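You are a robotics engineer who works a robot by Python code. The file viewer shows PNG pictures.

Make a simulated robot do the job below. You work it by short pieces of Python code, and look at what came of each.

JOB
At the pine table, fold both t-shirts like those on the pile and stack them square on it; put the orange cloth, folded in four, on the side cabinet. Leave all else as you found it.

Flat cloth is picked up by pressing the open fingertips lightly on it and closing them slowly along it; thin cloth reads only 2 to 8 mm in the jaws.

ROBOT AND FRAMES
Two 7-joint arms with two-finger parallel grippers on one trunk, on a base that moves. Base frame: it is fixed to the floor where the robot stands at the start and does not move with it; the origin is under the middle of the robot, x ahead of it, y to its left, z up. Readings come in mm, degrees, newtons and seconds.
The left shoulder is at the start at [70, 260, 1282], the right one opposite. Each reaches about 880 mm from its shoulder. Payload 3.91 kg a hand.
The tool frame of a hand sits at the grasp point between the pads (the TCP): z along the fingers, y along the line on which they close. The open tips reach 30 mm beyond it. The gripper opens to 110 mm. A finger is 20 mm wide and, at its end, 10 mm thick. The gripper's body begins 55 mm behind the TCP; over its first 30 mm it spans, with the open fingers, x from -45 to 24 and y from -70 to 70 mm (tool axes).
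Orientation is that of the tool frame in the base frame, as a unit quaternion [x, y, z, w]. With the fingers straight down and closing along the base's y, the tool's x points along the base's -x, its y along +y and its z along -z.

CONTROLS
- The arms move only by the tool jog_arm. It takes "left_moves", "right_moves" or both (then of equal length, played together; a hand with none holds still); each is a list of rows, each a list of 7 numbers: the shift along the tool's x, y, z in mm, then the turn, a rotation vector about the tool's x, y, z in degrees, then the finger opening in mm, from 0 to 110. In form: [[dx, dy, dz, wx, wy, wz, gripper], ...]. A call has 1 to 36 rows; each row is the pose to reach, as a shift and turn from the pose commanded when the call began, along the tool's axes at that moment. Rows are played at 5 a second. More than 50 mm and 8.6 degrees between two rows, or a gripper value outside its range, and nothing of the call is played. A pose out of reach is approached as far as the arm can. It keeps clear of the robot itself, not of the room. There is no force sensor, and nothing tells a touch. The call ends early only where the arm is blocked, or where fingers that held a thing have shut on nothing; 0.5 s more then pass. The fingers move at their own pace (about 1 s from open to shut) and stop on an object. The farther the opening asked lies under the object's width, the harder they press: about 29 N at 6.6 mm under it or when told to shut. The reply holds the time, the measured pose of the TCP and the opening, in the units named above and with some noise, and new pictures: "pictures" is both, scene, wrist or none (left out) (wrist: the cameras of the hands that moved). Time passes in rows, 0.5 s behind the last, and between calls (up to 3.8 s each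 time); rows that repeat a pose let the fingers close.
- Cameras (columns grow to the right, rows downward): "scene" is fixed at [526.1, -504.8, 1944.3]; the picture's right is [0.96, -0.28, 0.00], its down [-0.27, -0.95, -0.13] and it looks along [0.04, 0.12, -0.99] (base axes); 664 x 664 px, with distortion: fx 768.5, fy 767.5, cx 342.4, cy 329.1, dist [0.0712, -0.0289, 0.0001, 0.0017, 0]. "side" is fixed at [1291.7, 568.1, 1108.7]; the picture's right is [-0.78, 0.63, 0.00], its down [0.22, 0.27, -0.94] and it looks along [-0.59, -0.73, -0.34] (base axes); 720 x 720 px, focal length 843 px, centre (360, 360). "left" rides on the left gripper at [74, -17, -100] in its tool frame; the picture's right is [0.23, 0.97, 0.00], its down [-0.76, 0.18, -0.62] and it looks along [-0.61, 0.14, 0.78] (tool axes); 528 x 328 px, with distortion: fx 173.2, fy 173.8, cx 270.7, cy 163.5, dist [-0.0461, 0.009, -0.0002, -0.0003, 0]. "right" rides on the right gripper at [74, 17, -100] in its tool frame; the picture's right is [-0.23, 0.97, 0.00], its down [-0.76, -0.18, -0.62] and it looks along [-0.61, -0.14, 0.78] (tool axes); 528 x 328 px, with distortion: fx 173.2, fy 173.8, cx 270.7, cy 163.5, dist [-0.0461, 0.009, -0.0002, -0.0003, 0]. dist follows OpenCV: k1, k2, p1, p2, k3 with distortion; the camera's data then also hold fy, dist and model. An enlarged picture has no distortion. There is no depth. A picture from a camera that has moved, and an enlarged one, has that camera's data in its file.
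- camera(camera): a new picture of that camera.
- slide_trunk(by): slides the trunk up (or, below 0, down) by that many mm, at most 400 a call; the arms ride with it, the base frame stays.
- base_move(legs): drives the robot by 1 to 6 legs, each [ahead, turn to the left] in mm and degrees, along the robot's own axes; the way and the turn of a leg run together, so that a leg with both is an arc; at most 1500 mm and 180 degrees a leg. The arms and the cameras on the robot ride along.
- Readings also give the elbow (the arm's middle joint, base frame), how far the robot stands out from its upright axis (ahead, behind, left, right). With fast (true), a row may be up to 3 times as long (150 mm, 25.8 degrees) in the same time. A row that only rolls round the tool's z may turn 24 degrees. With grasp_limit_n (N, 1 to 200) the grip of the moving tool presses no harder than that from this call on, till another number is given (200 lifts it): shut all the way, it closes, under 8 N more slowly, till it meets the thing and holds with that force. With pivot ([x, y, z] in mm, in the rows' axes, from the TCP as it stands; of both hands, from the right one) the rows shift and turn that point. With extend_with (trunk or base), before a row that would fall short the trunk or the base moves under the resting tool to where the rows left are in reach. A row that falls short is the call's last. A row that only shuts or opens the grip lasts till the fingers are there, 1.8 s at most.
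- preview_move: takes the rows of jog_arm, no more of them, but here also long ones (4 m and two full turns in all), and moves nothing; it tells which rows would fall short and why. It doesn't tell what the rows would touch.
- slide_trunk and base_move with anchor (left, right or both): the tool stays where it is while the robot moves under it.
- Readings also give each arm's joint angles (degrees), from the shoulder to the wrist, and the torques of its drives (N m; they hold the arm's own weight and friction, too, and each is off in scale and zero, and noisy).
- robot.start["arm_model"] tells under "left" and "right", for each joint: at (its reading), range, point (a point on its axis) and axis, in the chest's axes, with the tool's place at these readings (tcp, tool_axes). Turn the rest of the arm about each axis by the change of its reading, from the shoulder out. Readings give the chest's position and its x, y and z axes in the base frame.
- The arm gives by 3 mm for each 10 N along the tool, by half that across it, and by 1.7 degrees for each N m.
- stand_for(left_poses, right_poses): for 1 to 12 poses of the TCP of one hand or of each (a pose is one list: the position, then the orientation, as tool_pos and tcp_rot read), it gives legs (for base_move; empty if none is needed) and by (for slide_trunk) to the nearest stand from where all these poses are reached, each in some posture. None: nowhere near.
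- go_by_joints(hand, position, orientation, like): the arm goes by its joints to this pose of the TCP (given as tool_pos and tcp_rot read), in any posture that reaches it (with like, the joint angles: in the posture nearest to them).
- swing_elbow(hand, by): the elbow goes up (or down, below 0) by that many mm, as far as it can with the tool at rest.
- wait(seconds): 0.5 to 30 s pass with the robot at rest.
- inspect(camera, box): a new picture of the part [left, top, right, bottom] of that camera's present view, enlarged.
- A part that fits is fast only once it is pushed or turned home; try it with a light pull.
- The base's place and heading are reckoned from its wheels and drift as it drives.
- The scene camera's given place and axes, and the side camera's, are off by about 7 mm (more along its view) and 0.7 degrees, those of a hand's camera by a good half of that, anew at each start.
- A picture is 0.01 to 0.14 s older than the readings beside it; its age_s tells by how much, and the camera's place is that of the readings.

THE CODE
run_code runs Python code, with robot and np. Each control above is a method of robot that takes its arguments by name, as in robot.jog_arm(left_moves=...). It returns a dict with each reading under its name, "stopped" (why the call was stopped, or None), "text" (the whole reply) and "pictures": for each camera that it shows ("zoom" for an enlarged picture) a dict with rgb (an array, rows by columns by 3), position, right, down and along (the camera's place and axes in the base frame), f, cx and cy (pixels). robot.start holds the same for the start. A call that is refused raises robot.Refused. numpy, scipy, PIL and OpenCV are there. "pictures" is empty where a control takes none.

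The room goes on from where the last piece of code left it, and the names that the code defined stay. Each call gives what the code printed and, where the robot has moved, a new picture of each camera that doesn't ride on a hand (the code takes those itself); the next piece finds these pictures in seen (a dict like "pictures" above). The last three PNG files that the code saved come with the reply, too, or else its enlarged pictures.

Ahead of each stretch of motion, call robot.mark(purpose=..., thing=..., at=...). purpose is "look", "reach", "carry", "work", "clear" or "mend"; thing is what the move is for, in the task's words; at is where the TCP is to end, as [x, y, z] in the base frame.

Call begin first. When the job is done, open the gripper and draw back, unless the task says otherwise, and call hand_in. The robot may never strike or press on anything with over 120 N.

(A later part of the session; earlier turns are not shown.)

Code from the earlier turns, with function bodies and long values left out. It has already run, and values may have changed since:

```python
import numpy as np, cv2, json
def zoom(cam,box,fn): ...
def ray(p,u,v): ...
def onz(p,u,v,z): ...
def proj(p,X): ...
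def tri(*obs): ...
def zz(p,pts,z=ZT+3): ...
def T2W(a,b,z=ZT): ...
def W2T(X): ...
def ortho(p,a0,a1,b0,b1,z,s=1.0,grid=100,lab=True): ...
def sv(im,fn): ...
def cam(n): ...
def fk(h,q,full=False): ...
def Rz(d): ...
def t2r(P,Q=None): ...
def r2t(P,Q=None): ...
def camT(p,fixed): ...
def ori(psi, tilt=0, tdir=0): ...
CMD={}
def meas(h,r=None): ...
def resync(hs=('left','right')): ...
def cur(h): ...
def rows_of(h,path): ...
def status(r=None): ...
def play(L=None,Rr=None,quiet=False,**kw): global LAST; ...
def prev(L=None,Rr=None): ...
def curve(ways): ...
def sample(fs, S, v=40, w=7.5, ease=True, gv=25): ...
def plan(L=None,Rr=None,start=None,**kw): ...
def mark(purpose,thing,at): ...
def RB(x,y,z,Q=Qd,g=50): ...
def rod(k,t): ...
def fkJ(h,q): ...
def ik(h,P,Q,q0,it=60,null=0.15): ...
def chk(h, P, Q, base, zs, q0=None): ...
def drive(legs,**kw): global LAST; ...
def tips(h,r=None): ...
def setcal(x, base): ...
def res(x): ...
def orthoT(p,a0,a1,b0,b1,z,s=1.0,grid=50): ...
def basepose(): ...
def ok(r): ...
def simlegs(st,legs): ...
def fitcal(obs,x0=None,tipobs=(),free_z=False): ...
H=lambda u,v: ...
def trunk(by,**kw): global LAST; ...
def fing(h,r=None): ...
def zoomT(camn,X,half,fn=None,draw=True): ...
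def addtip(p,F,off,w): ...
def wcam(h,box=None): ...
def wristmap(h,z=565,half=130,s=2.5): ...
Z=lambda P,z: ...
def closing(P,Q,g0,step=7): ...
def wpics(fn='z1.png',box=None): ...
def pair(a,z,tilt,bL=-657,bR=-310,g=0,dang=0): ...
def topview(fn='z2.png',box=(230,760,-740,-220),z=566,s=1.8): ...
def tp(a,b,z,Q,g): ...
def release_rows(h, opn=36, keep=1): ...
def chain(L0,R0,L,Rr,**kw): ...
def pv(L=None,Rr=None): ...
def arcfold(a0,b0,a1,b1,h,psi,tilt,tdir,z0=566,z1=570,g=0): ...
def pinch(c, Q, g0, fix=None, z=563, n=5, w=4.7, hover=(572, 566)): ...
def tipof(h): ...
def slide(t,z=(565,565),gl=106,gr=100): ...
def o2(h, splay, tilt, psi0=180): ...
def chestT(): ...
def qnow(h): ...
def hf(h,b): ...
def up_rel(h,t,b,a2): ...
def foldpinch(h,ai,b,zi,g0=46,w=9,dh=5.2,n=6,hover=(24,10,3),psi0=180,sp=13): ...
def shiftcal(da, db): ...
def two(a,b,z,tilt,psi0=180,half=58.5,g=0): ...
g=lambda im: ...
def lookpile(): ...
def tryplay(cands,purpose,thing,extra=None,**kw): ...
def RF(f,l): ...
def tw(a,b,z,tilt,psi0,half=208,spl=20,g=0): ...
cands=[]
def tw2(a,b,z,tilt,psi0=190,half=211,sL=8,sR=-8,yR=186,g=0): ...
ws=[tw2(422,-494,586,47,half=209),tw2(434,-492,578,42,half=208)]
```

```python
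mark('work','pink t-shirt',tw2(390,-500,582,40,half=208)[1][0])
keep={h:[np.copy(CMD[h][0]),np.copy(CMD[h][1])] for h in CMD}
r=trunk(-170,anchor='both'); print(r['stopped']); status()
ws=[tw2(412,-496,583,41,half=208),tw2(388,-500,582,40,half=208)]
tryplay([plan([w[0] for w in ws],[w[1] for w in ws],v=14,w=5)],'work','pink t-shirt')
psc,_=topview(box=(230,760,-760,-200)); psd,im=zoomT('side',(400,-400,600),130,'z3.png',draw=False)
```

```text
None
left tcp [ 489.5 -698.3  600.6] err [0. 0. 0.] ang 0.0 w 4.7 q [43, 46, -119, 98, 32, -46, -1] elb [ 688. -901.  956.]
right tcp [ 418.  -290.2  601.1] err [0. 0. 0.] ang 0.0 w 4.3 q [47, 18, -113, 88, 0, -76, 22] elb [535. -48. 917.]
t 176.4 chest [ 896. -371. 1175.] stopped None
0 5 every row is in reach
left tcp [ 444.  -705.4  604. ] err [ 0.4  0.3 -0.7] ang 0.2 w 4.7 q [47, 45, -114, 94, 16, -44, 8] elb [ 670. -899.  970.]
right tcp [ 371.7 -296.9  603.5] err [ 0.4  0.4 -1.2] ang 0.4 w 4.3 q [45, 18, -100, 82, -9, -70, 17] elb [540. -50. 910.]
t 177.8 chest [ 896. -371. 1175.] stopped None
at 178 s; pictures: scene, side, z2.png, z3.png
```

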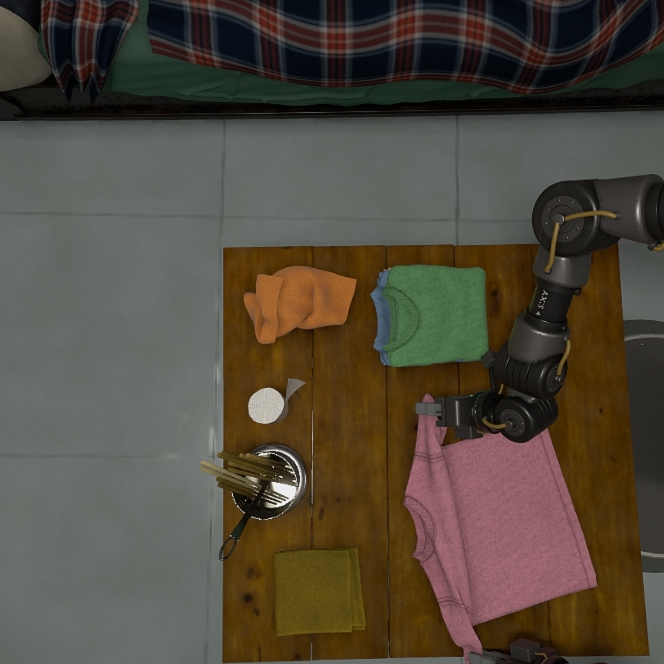

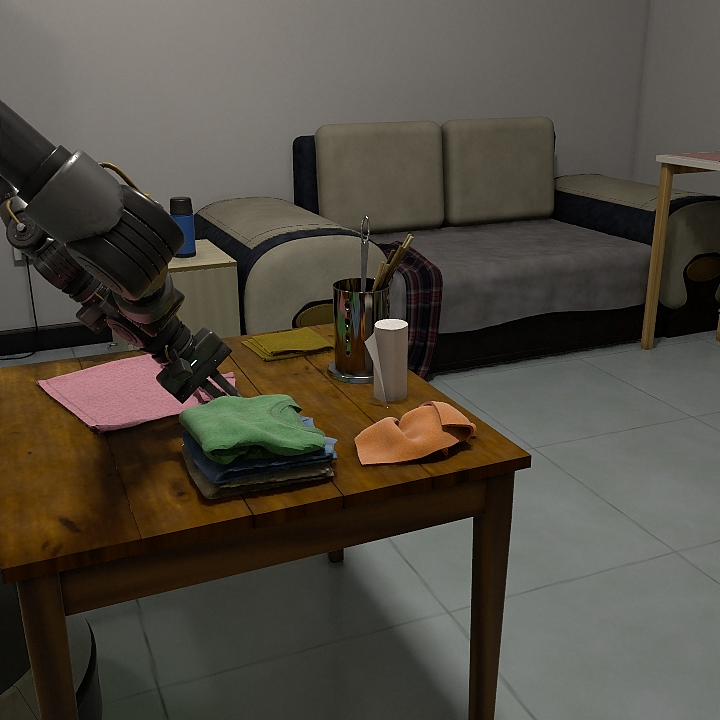

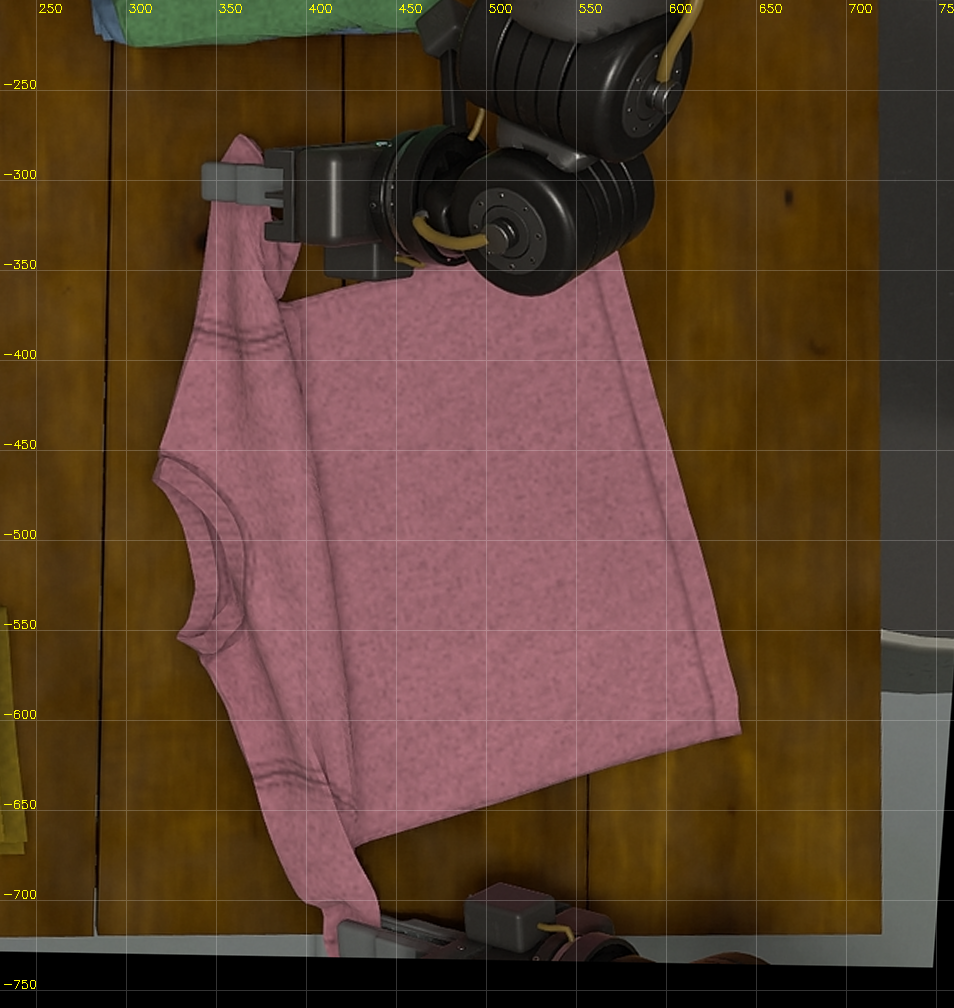

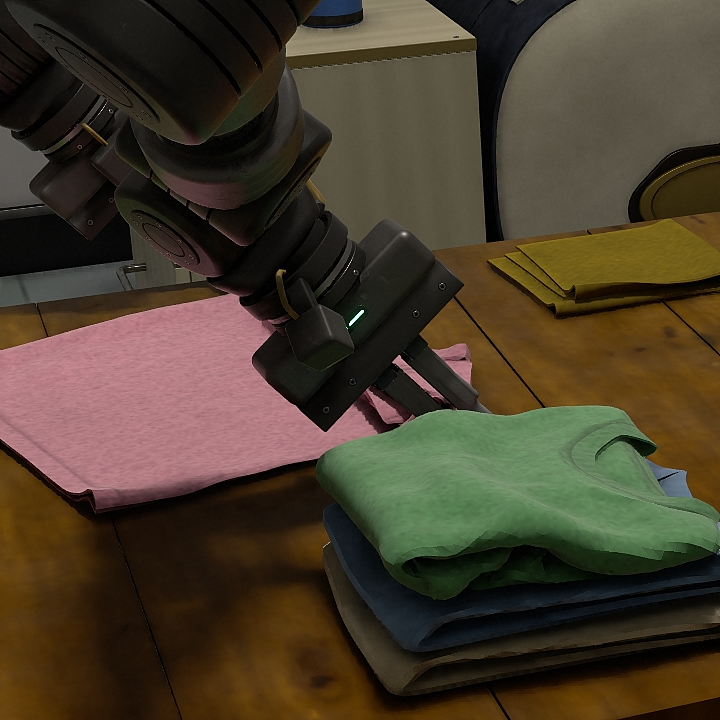

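```python
tl,tr_=tipof('left'),tipof('right')
sP=(343,-425); hP=(569,-382); QL=ori(9); QR=ori(193)
def rel(h,t,Q1,Q2):
    return [tp(t[0]+12,t[1],t[2]-2,Q1,20),tp(t[0]+20,t[1],t[2]+6,Q2,40),tp(t[0]+26,t[1],t[2]+60,Q2,48)]
cands=[]
for mL,mR in [((400,-560,650),(480,-330,650)),((420,-580,660),(490,-310,660)),((380,-560,640),(480,-290,650))]:
    cands.append(plan(rel('left',tl,o2('left',8,30,190),o2('left',8,12,190))+[tp(*mL,ori(50,10,150),54),tp(*sP,612,QL,56)],
                      rel('right',tr_,o2('right',-6,30,186),o2('right',0,12,186))+[tp(*mR,ori(232,6,270),54),tp(*hP,595,QR,56)],v=lambda s:14 if s<2 else 42,gv=14))
tryplay(cands,'reach','pink t-shirt',extra=lambda a,b:(a+[tp(*sP,563,QL,56)],b+[tp(*hP,563,QR,56)]))
sv(np.hstack([wristmap('left',570),wristmap('right',566)]),'z1.png'); psc,_=topview(box=(230,760,-760,-200)); psd,im=zoomT('side',(430,-400,590),130,'z3.png',draw=False)
```

```text
0 19 every row is in reach
left tcp [ 343.2 -424.5  640.1] err [ 0.2  0.5 -1.9] ang 0.4 w 56.9 q [69, -15, -126, 34, -56, 11, -26] elb [ 511. -541. 1027.]
right tcp [ 569.2 -382.   625.7] err [0.2 0.  0.7] ang 0.3 w 56.9 q [54, 2, -102, 90, -76, -36, 169] elb [ 505. -158.  941.]
t 182.2 chest [ 896. -371. 1173.] stopped None
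Traceback (most recent call last):
  File "code77", line 11, in <module>
    sv(np.hstack([wristmap('left',570),wristmap('right',566)]),'z1.png'); psc,_=topview(box=(230,760,-760,-200)); psd,im=zoomT('side',(430,-400,590),130,'z3.png',draw=False)
       ~~~~~~~~~^^^^^^^^^^^^^^^^^^^^^^^^^^^^^^^^^^^^^^^^^^^^^^
ValueError: all the input array dimensions except for the concatenation axis must match exactly, but along dimension 0, the array at index 0 has size 650 and the array at index 1 has size 651
at 182 s; pictures: scene, side
```

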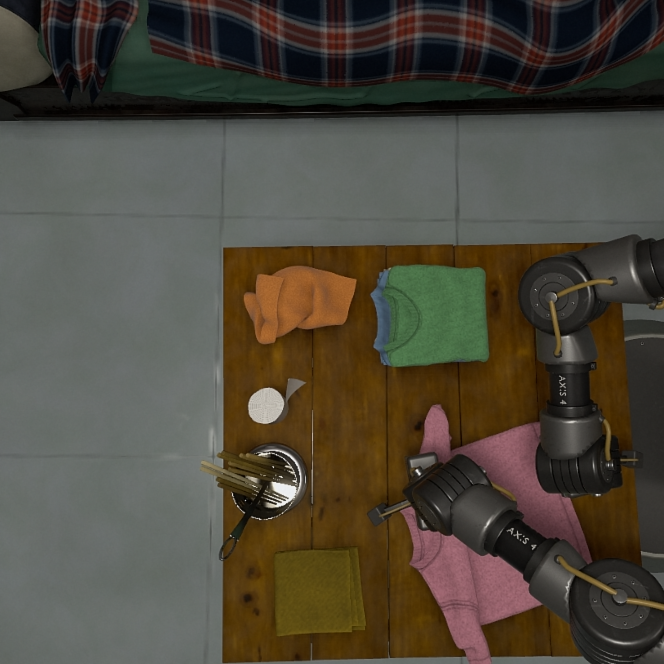

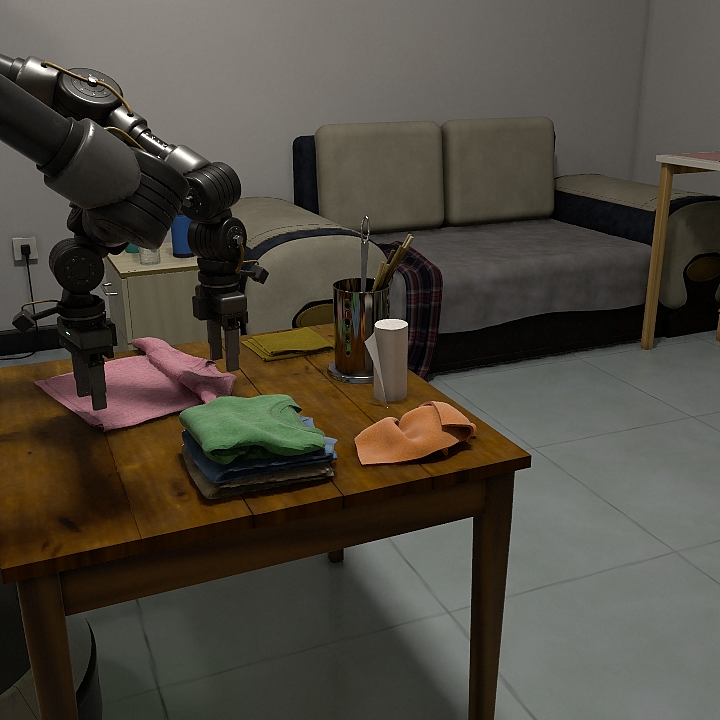

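```python
def hcat(ims):
    H_=max(i.shape[0] for i in ims); return np.hstack([np.pad(i,((0,H_-i.shape[0]),(0,0),(0,0))) for i in ims])
sv(hcat([wristmap('left',572,half=150,s=2.4),wristmap('right',566,half=150,s=2.4)]),'z1.png'); wpics('z2.png'); psd,im=zoomT('side',(430,-400,590),110,draw=False); sv(cv2.resize(g(im),None,fx=1.5,fy=1.5,interpolation=cv2.INTER_CUBIC),'z3.png')
```

```text
at 182 s; pictures: z1.png, z2.png, z3.png
```

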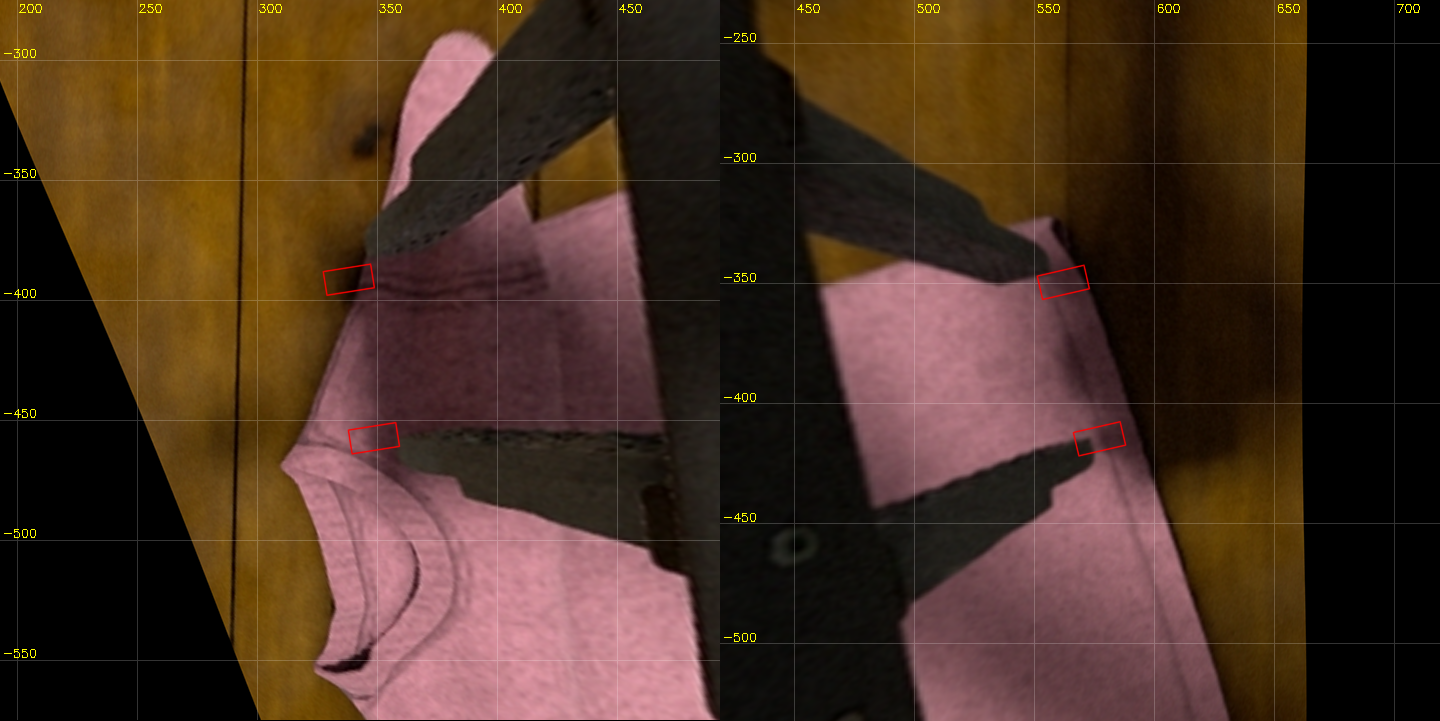

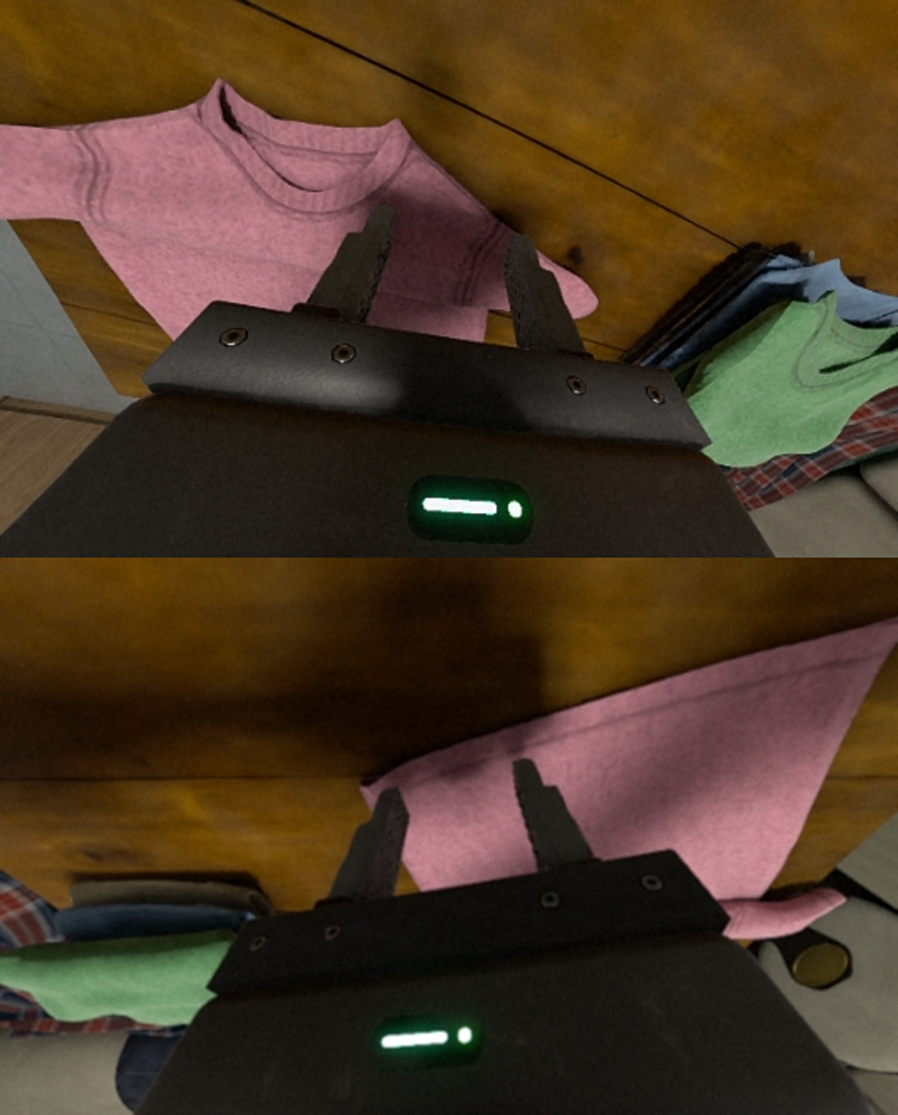

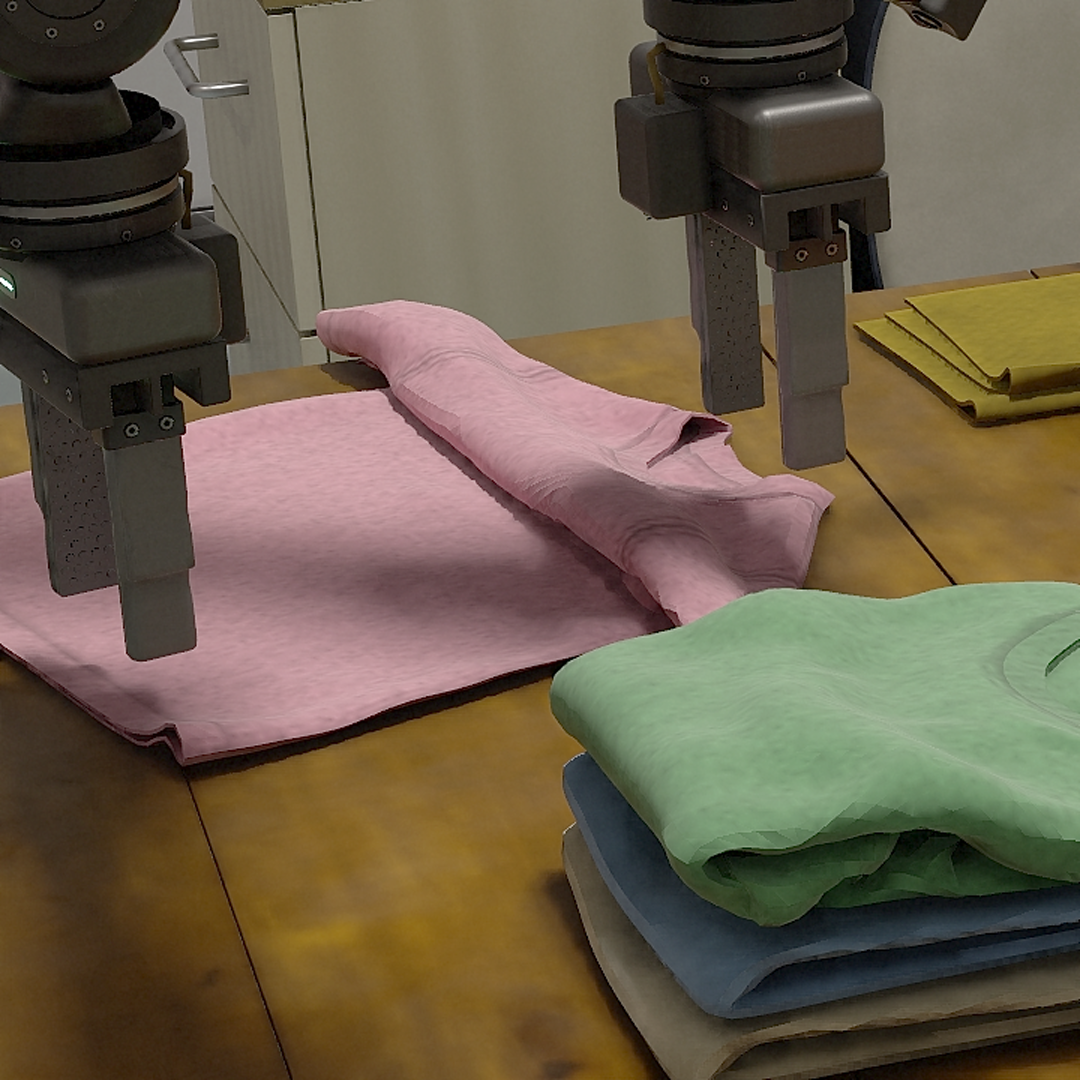

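```python
def pinch(c,Q,g0,fix=None,z=563,n=6,w=4.7,hover=(572,566)):
    c=np.array([c[0],c[1]],float); f=np.zeros(2) if fix is None else np.array(fix,float)
    out=[tp(*c,zz,Q,g0) for zz in (*hover,z)]
    for k in range(1,n+1):
        gg=g0+(12-g0)*k/n; out.append(tp(*(c+f*(g0-gg)/2),z-0.3+0.6*(k%2),Q,gg))
    e=c+f*(g0-w)/2; out+=[tp(*e,z,Q,0),tp(*e,z,Q,0)]
    return out
QL=ori(7); QR=ori(196)
pl=[tp(346,-431,598,QL,56)]+pinch((347,-434),QL,56,None,n=8,hover=(582,571,566)); pr=[tp(566,-384,588,QR,56)]+pinch((565,-385),QR,56,None,n=8,hover=(578,570,566))
tryplay([(pl,pr)],'work','pink t-shirt')
wpics('z1.png',[130,40,410,214]); psd,im=zoomT('side',(430,-400,590),110,draw=False); sv(cv2.resize(g(im),None,fx=1.3,fy=1.3,interpolation=cv2.INTER_CUBIC),'z3.png')
```

```text
0 15 every row is in reach
left tcp [ 345.8 -433.4  595. ] err [-1.2  0.6  2. ] ang 0.1 w 3.9 q [45, -11, -37, 26, -42, -62, -104] elb [ 566. -568.  928.]
right tcp [ 565.4 -385.8  594.9] err [ 0.4 -0.8  1.9] ang 0.4 w 5.5 q [51, 2, -104, 83, -70, -37, 159] elb [ 516. -161.  929.]
t 190.2 chest [ 897. -371. 1173.] stopped None
at 190 s; pictures: scene, side, z1.png, z3.png
```

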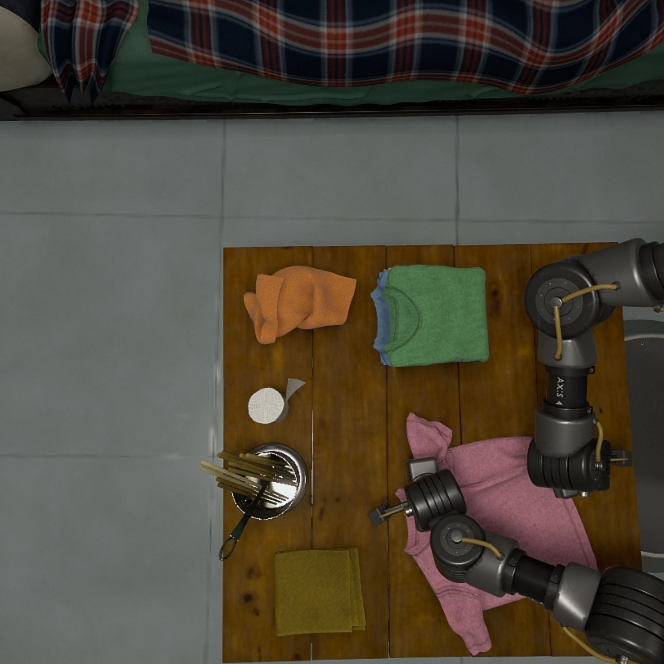

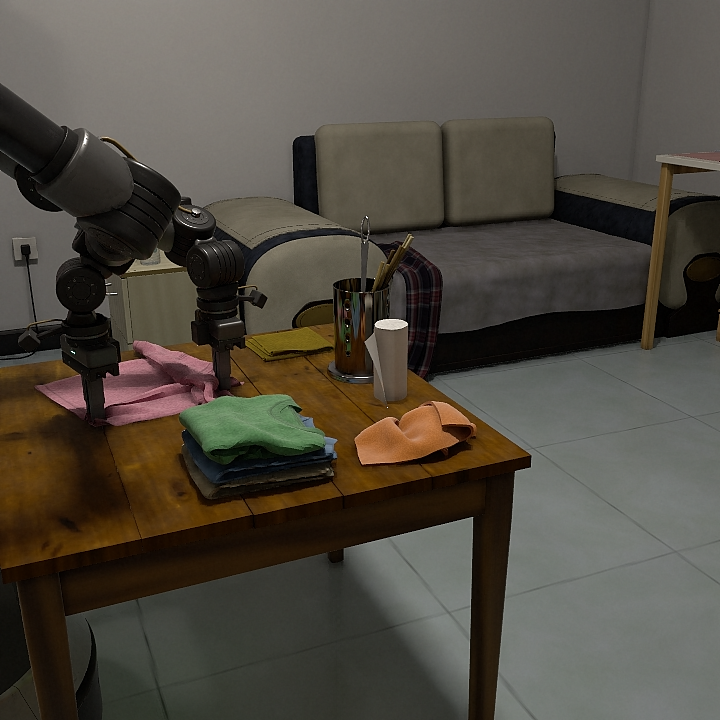

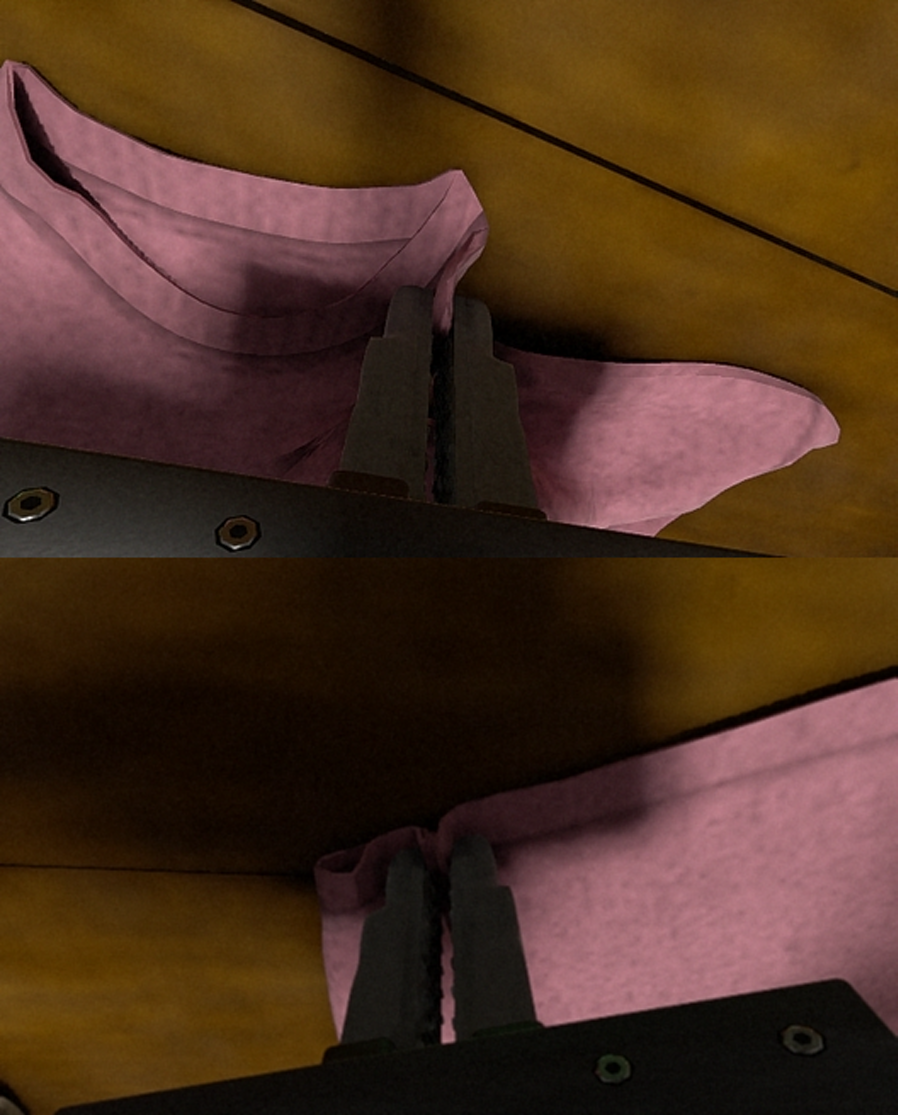

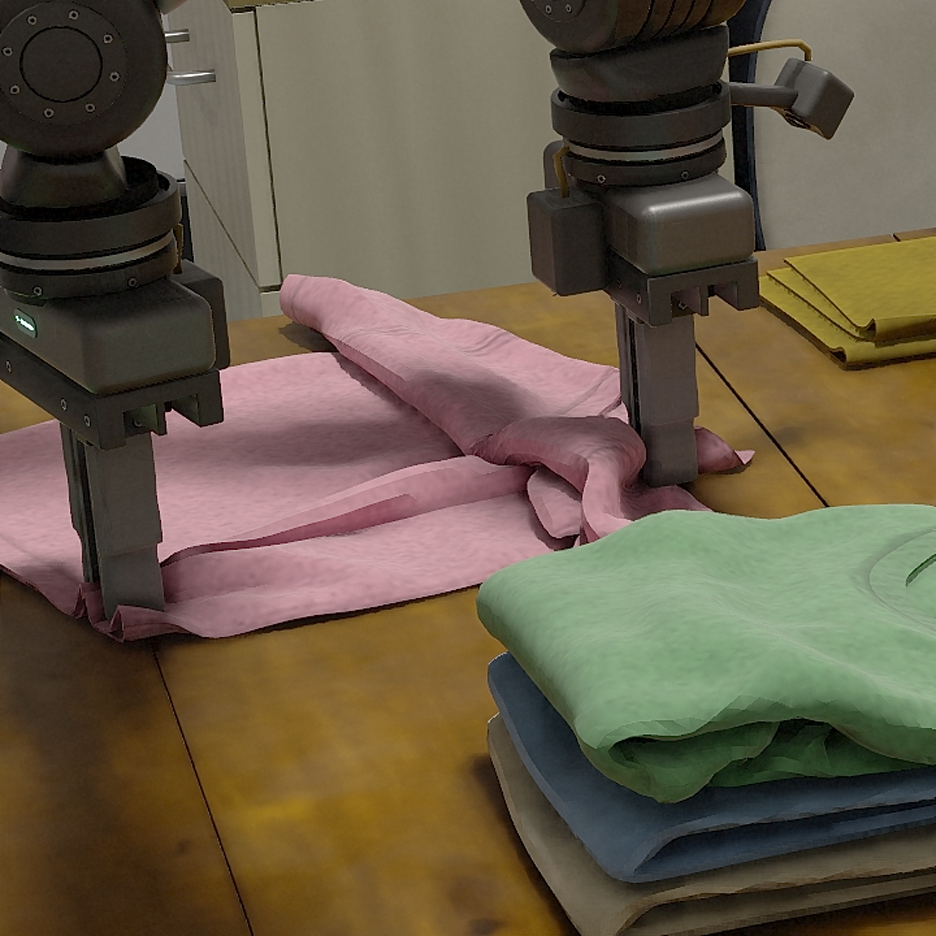

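```python
status()
```

```text
left tcp [ 345.8 -433.4  595. ] err [-1.2  0.6  2. ] ang 0.1 w 3.9 q [45, -11, -37, 26, -42, -62, -104] elb [ 566. -568.  928.]
right tcp [ 565.4 -385.8  594.9] err [ 0.4 -0.8  1.9] ang 0.4 w 5.5 q [51, 2, -104, 83, -70, -37, 159] elb [ 516. -161.  929.]
t 190.2 chest [ 897. -371. 1173.] stopped None
at 190 s; pictures: none, as the robot has not moved
```

```python
p,im=topview('z2.png',box=(200,760,-740,-20),s=1.4)
p,im=zoomT('side',(450,-450,580),200,'z3.png')
wpics()
```

```text
at 190 s; pictures: z2.png, z3.png, z1.png
```

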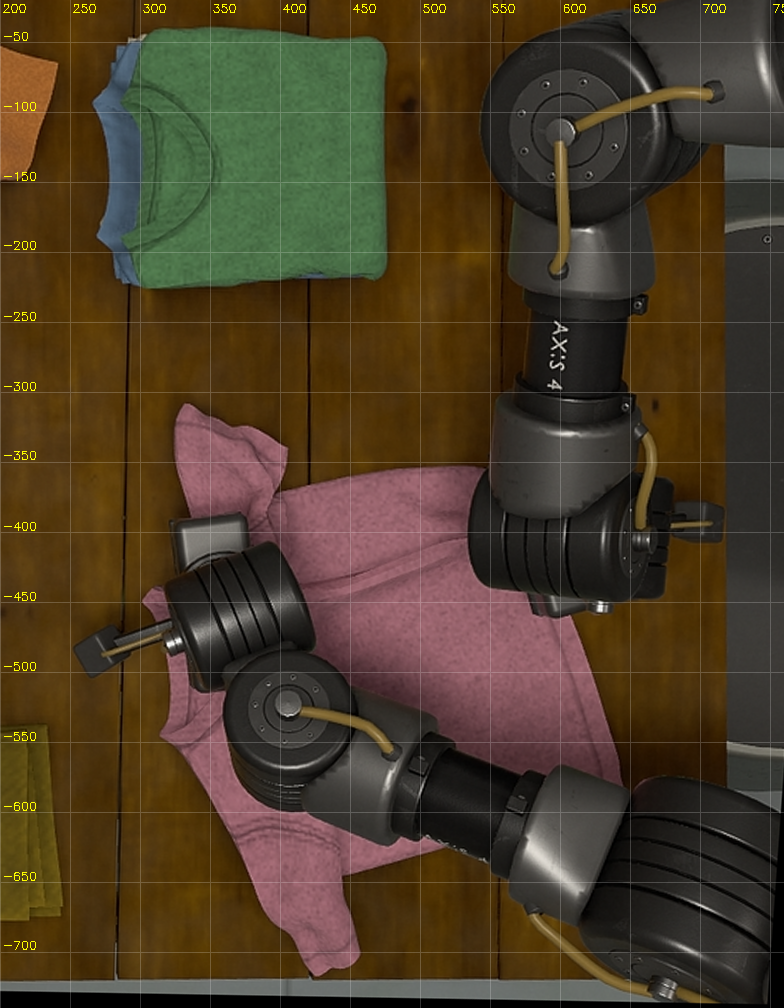

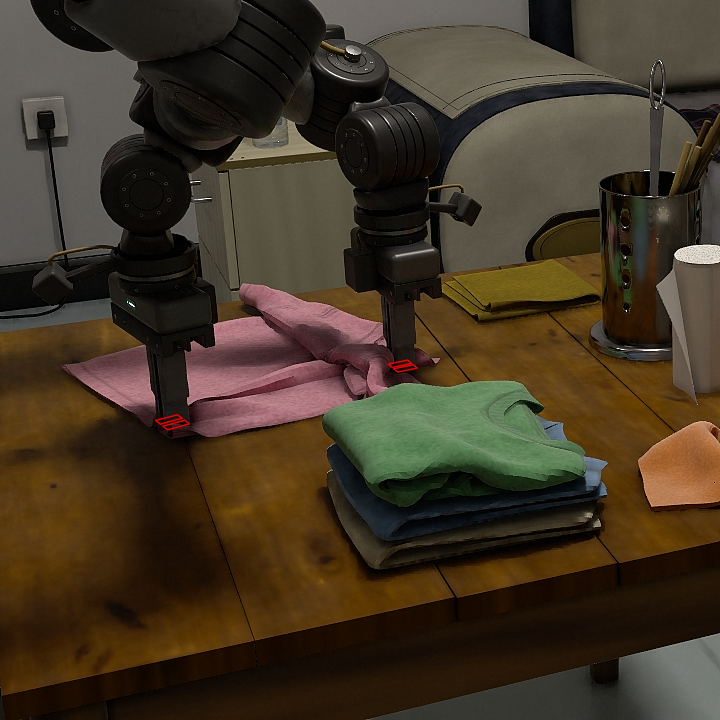

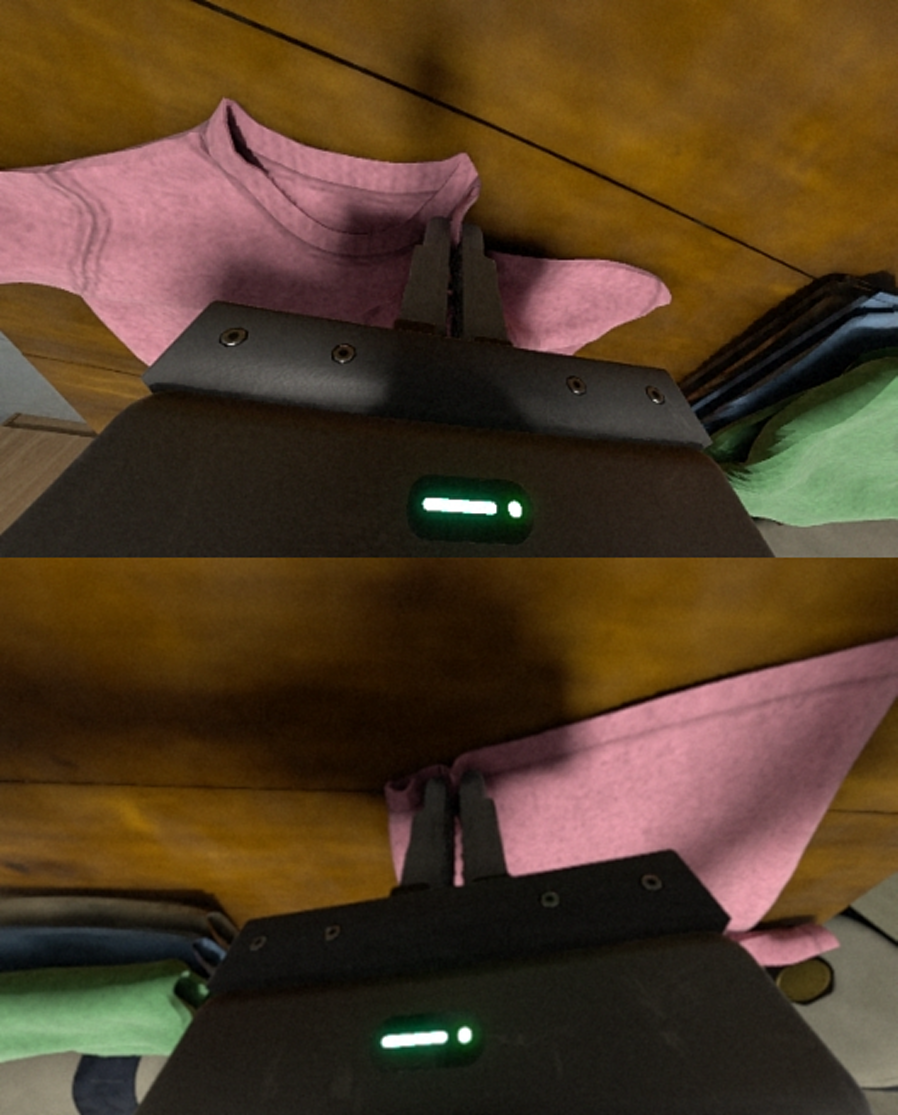

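```python
def hp(c,d,dist,z,tl,tdl,tr=None,tdr=None,dl=0,dr=0,g=0):
    u=np.array([np.cos(np.radians(d)),np.sin(np.radians(d))]); c=np.array(c,float)
    tr=tl if tr is None else tr; tdr=tdl if tdr is None else tdr
    return tp(*(c-u*dist/2),z,ori(d+dl,tl,tdl),g),tp(*(c+u*dist/2),z,ori(d+180+dr,tr,tdr),g)
cands=[]
for lean,td in ((6,250),(12,250),(12,200),(0,0)):
    W=[hp((456,-411),15,228,600,0,0,lean*.4,td,-3,4),hp((452,-422),27,248,690,5,180,lean,td,0,4),hp((435,-455),55,285,805,16,180,16+lean*.3,200,0,0),hp((385,-483),90,318,875,28,180)]
    pl,pr=plan([w[0] for w in W],[w[1] for w in W],v=34,w=6.5)
    cands.append((pl,pr)); print(len(pl),pv(pl,pr)[:400])
```

```text
16 right hand would fall short: row 8 (row 8: joint 5, 7 at its end (1 is at the shoulder); short by 26.0 mm and 6.0 degrees; another posture of the arm reaches the last pose)
16 right hand would fall short: row 7, 8, 9 (row 7: joint 5, 7 at its end (1 is at the shoulder); short by 7.0 mm and 2.0 degrees; another posture of the arm reaches the last pose)
16 right hand would fall short: row 4, 5, 6, 7, 8, 9 (row 4: joint 5, 7 at its end (1 is at the shoulder); short by 32.0 mm and 5.0 degrees; another posture of the arm reaches the last pose)
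17 every row is in reach
at 190 s; pictures: scene, side
```

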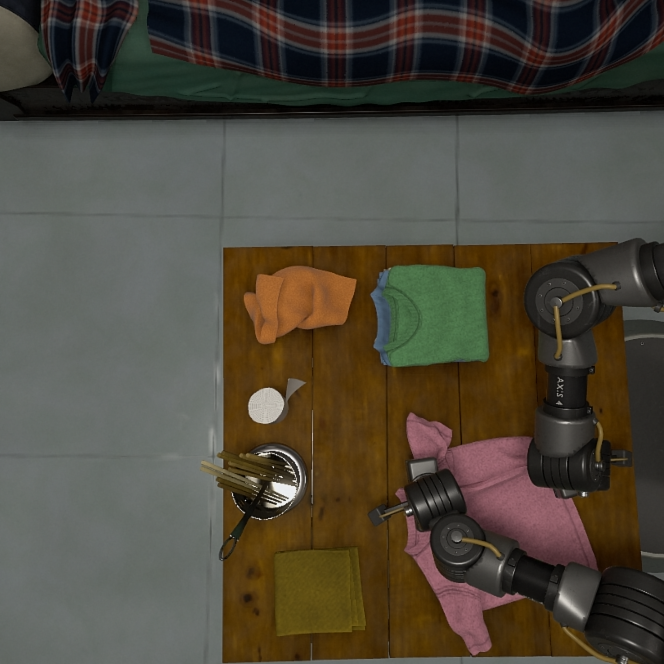

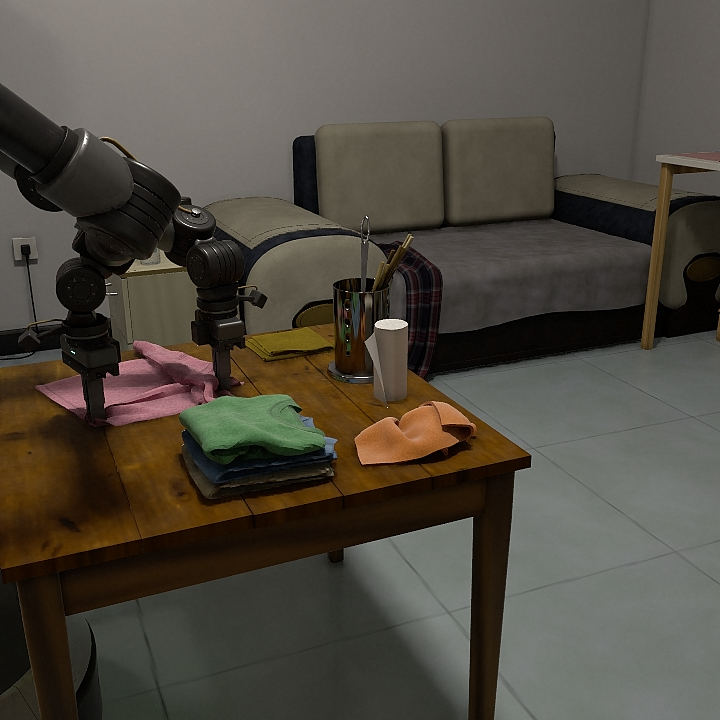

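```python
r=tryplay([cands[3]],'work','pink t-shirt')
wpics(); p,im=zoomT('side',(400,-480,740),230,None); sv(g(im),'z3.png'); topview()
```

```text
0 17 every row is in reach
left tcp [ 397.9 -641.2  899.7] err [-1.2  0.8 -1.8] ang 0.2 w 3.5 q [97, 37, -107, 124, -71, -30, 79] elb [ 549. -866. 1202.]
right tcp [ 396.8 -322.9  900.6] err [-2.3  1.1 -0.9] ang 0.2 w 5.1 q [107, 5, -119, 120, -71, -23, 119] elb [ 437. -146. 1265.]
t 194.8 chest [ 896. -370. 1171.] stopped None
at 196 s; pictures: scene, side, z1.png, z3.png, z2.png
```

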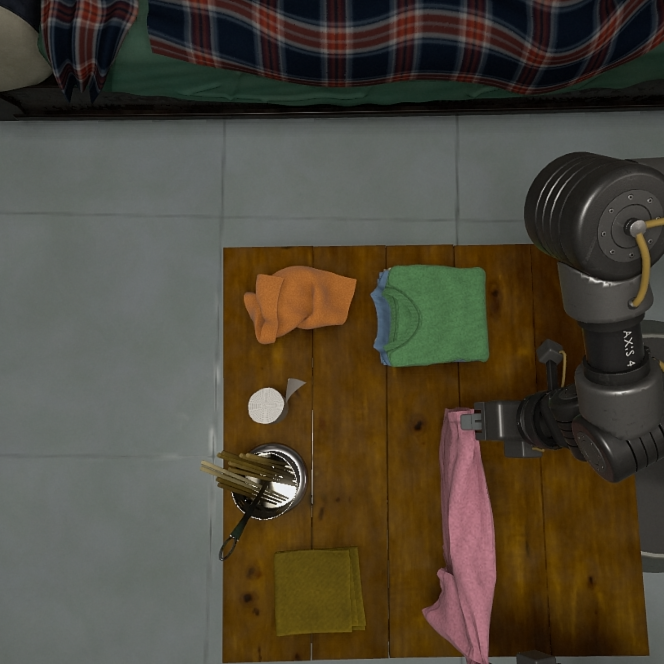

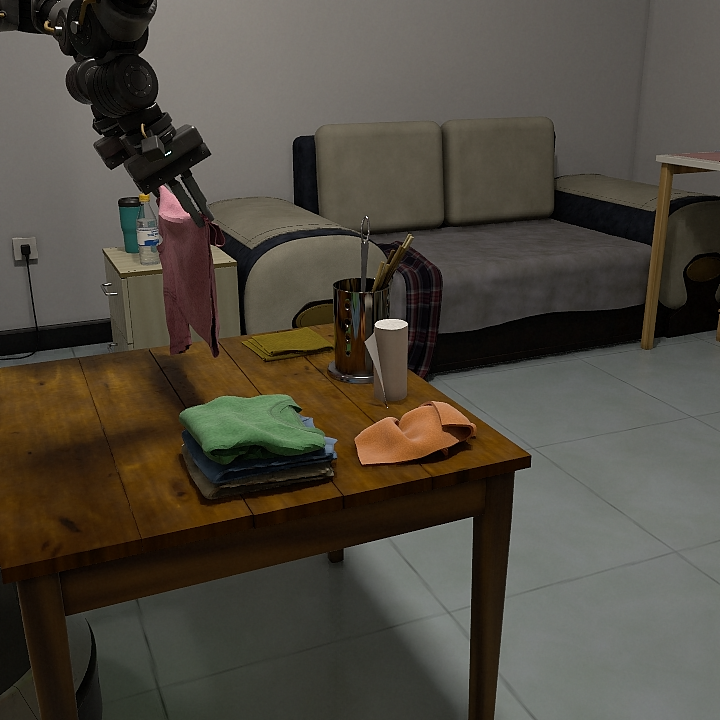

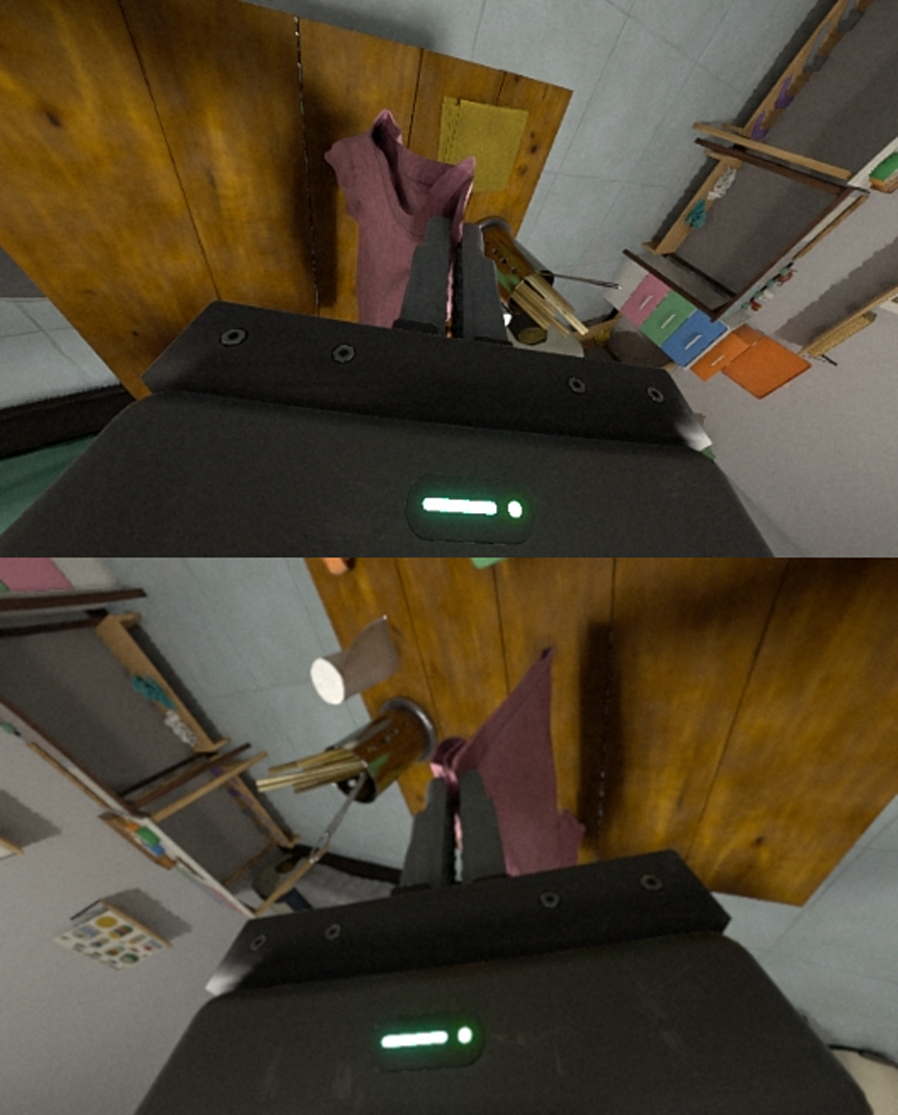

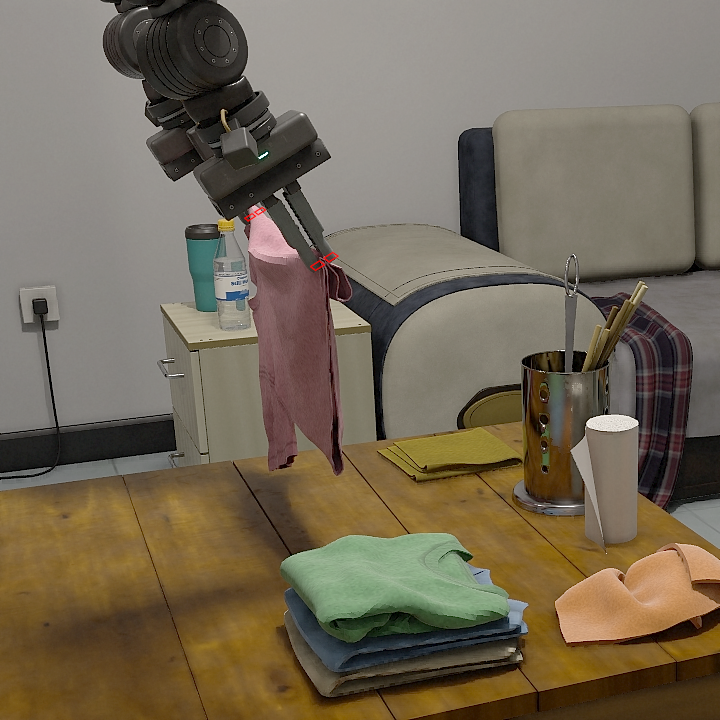

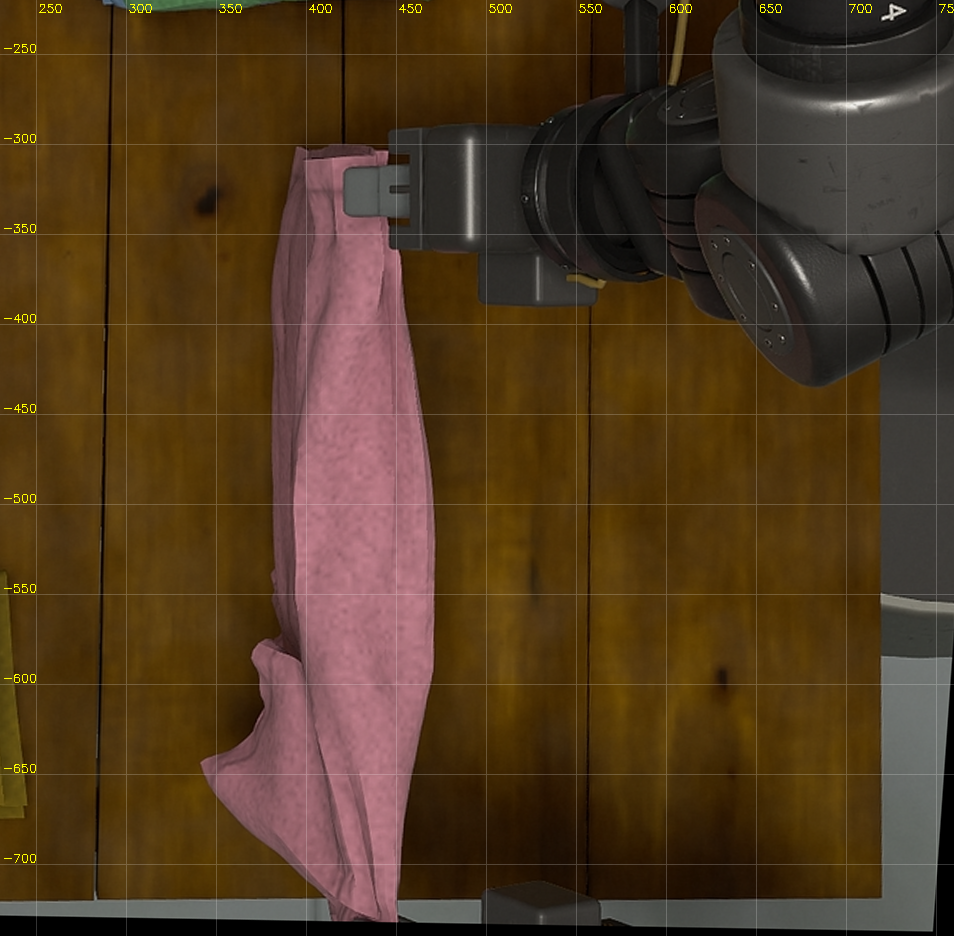

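```python
p,im=zoomT('side',(385,-330,850),60,None,draw=False); sv(g(im),'z3.png')
pa=wcam('left',[180,40,340,200]); pb=wcam('right',[200,30,360,190])
sv(hcat([cv2.resize(g(pa['rgb']),None,fx=1.5,fy=1.5),cv2.resize(g(pb['rgb']),None,fx=1.5,fy=1.5)]),'z1.png')
p,im=topview('z2.png',box=(280,520,-700,-280),z=860,s=2.4)
```

```text
at 198 s; pictures: z3.png, z1.png, z2.png
```

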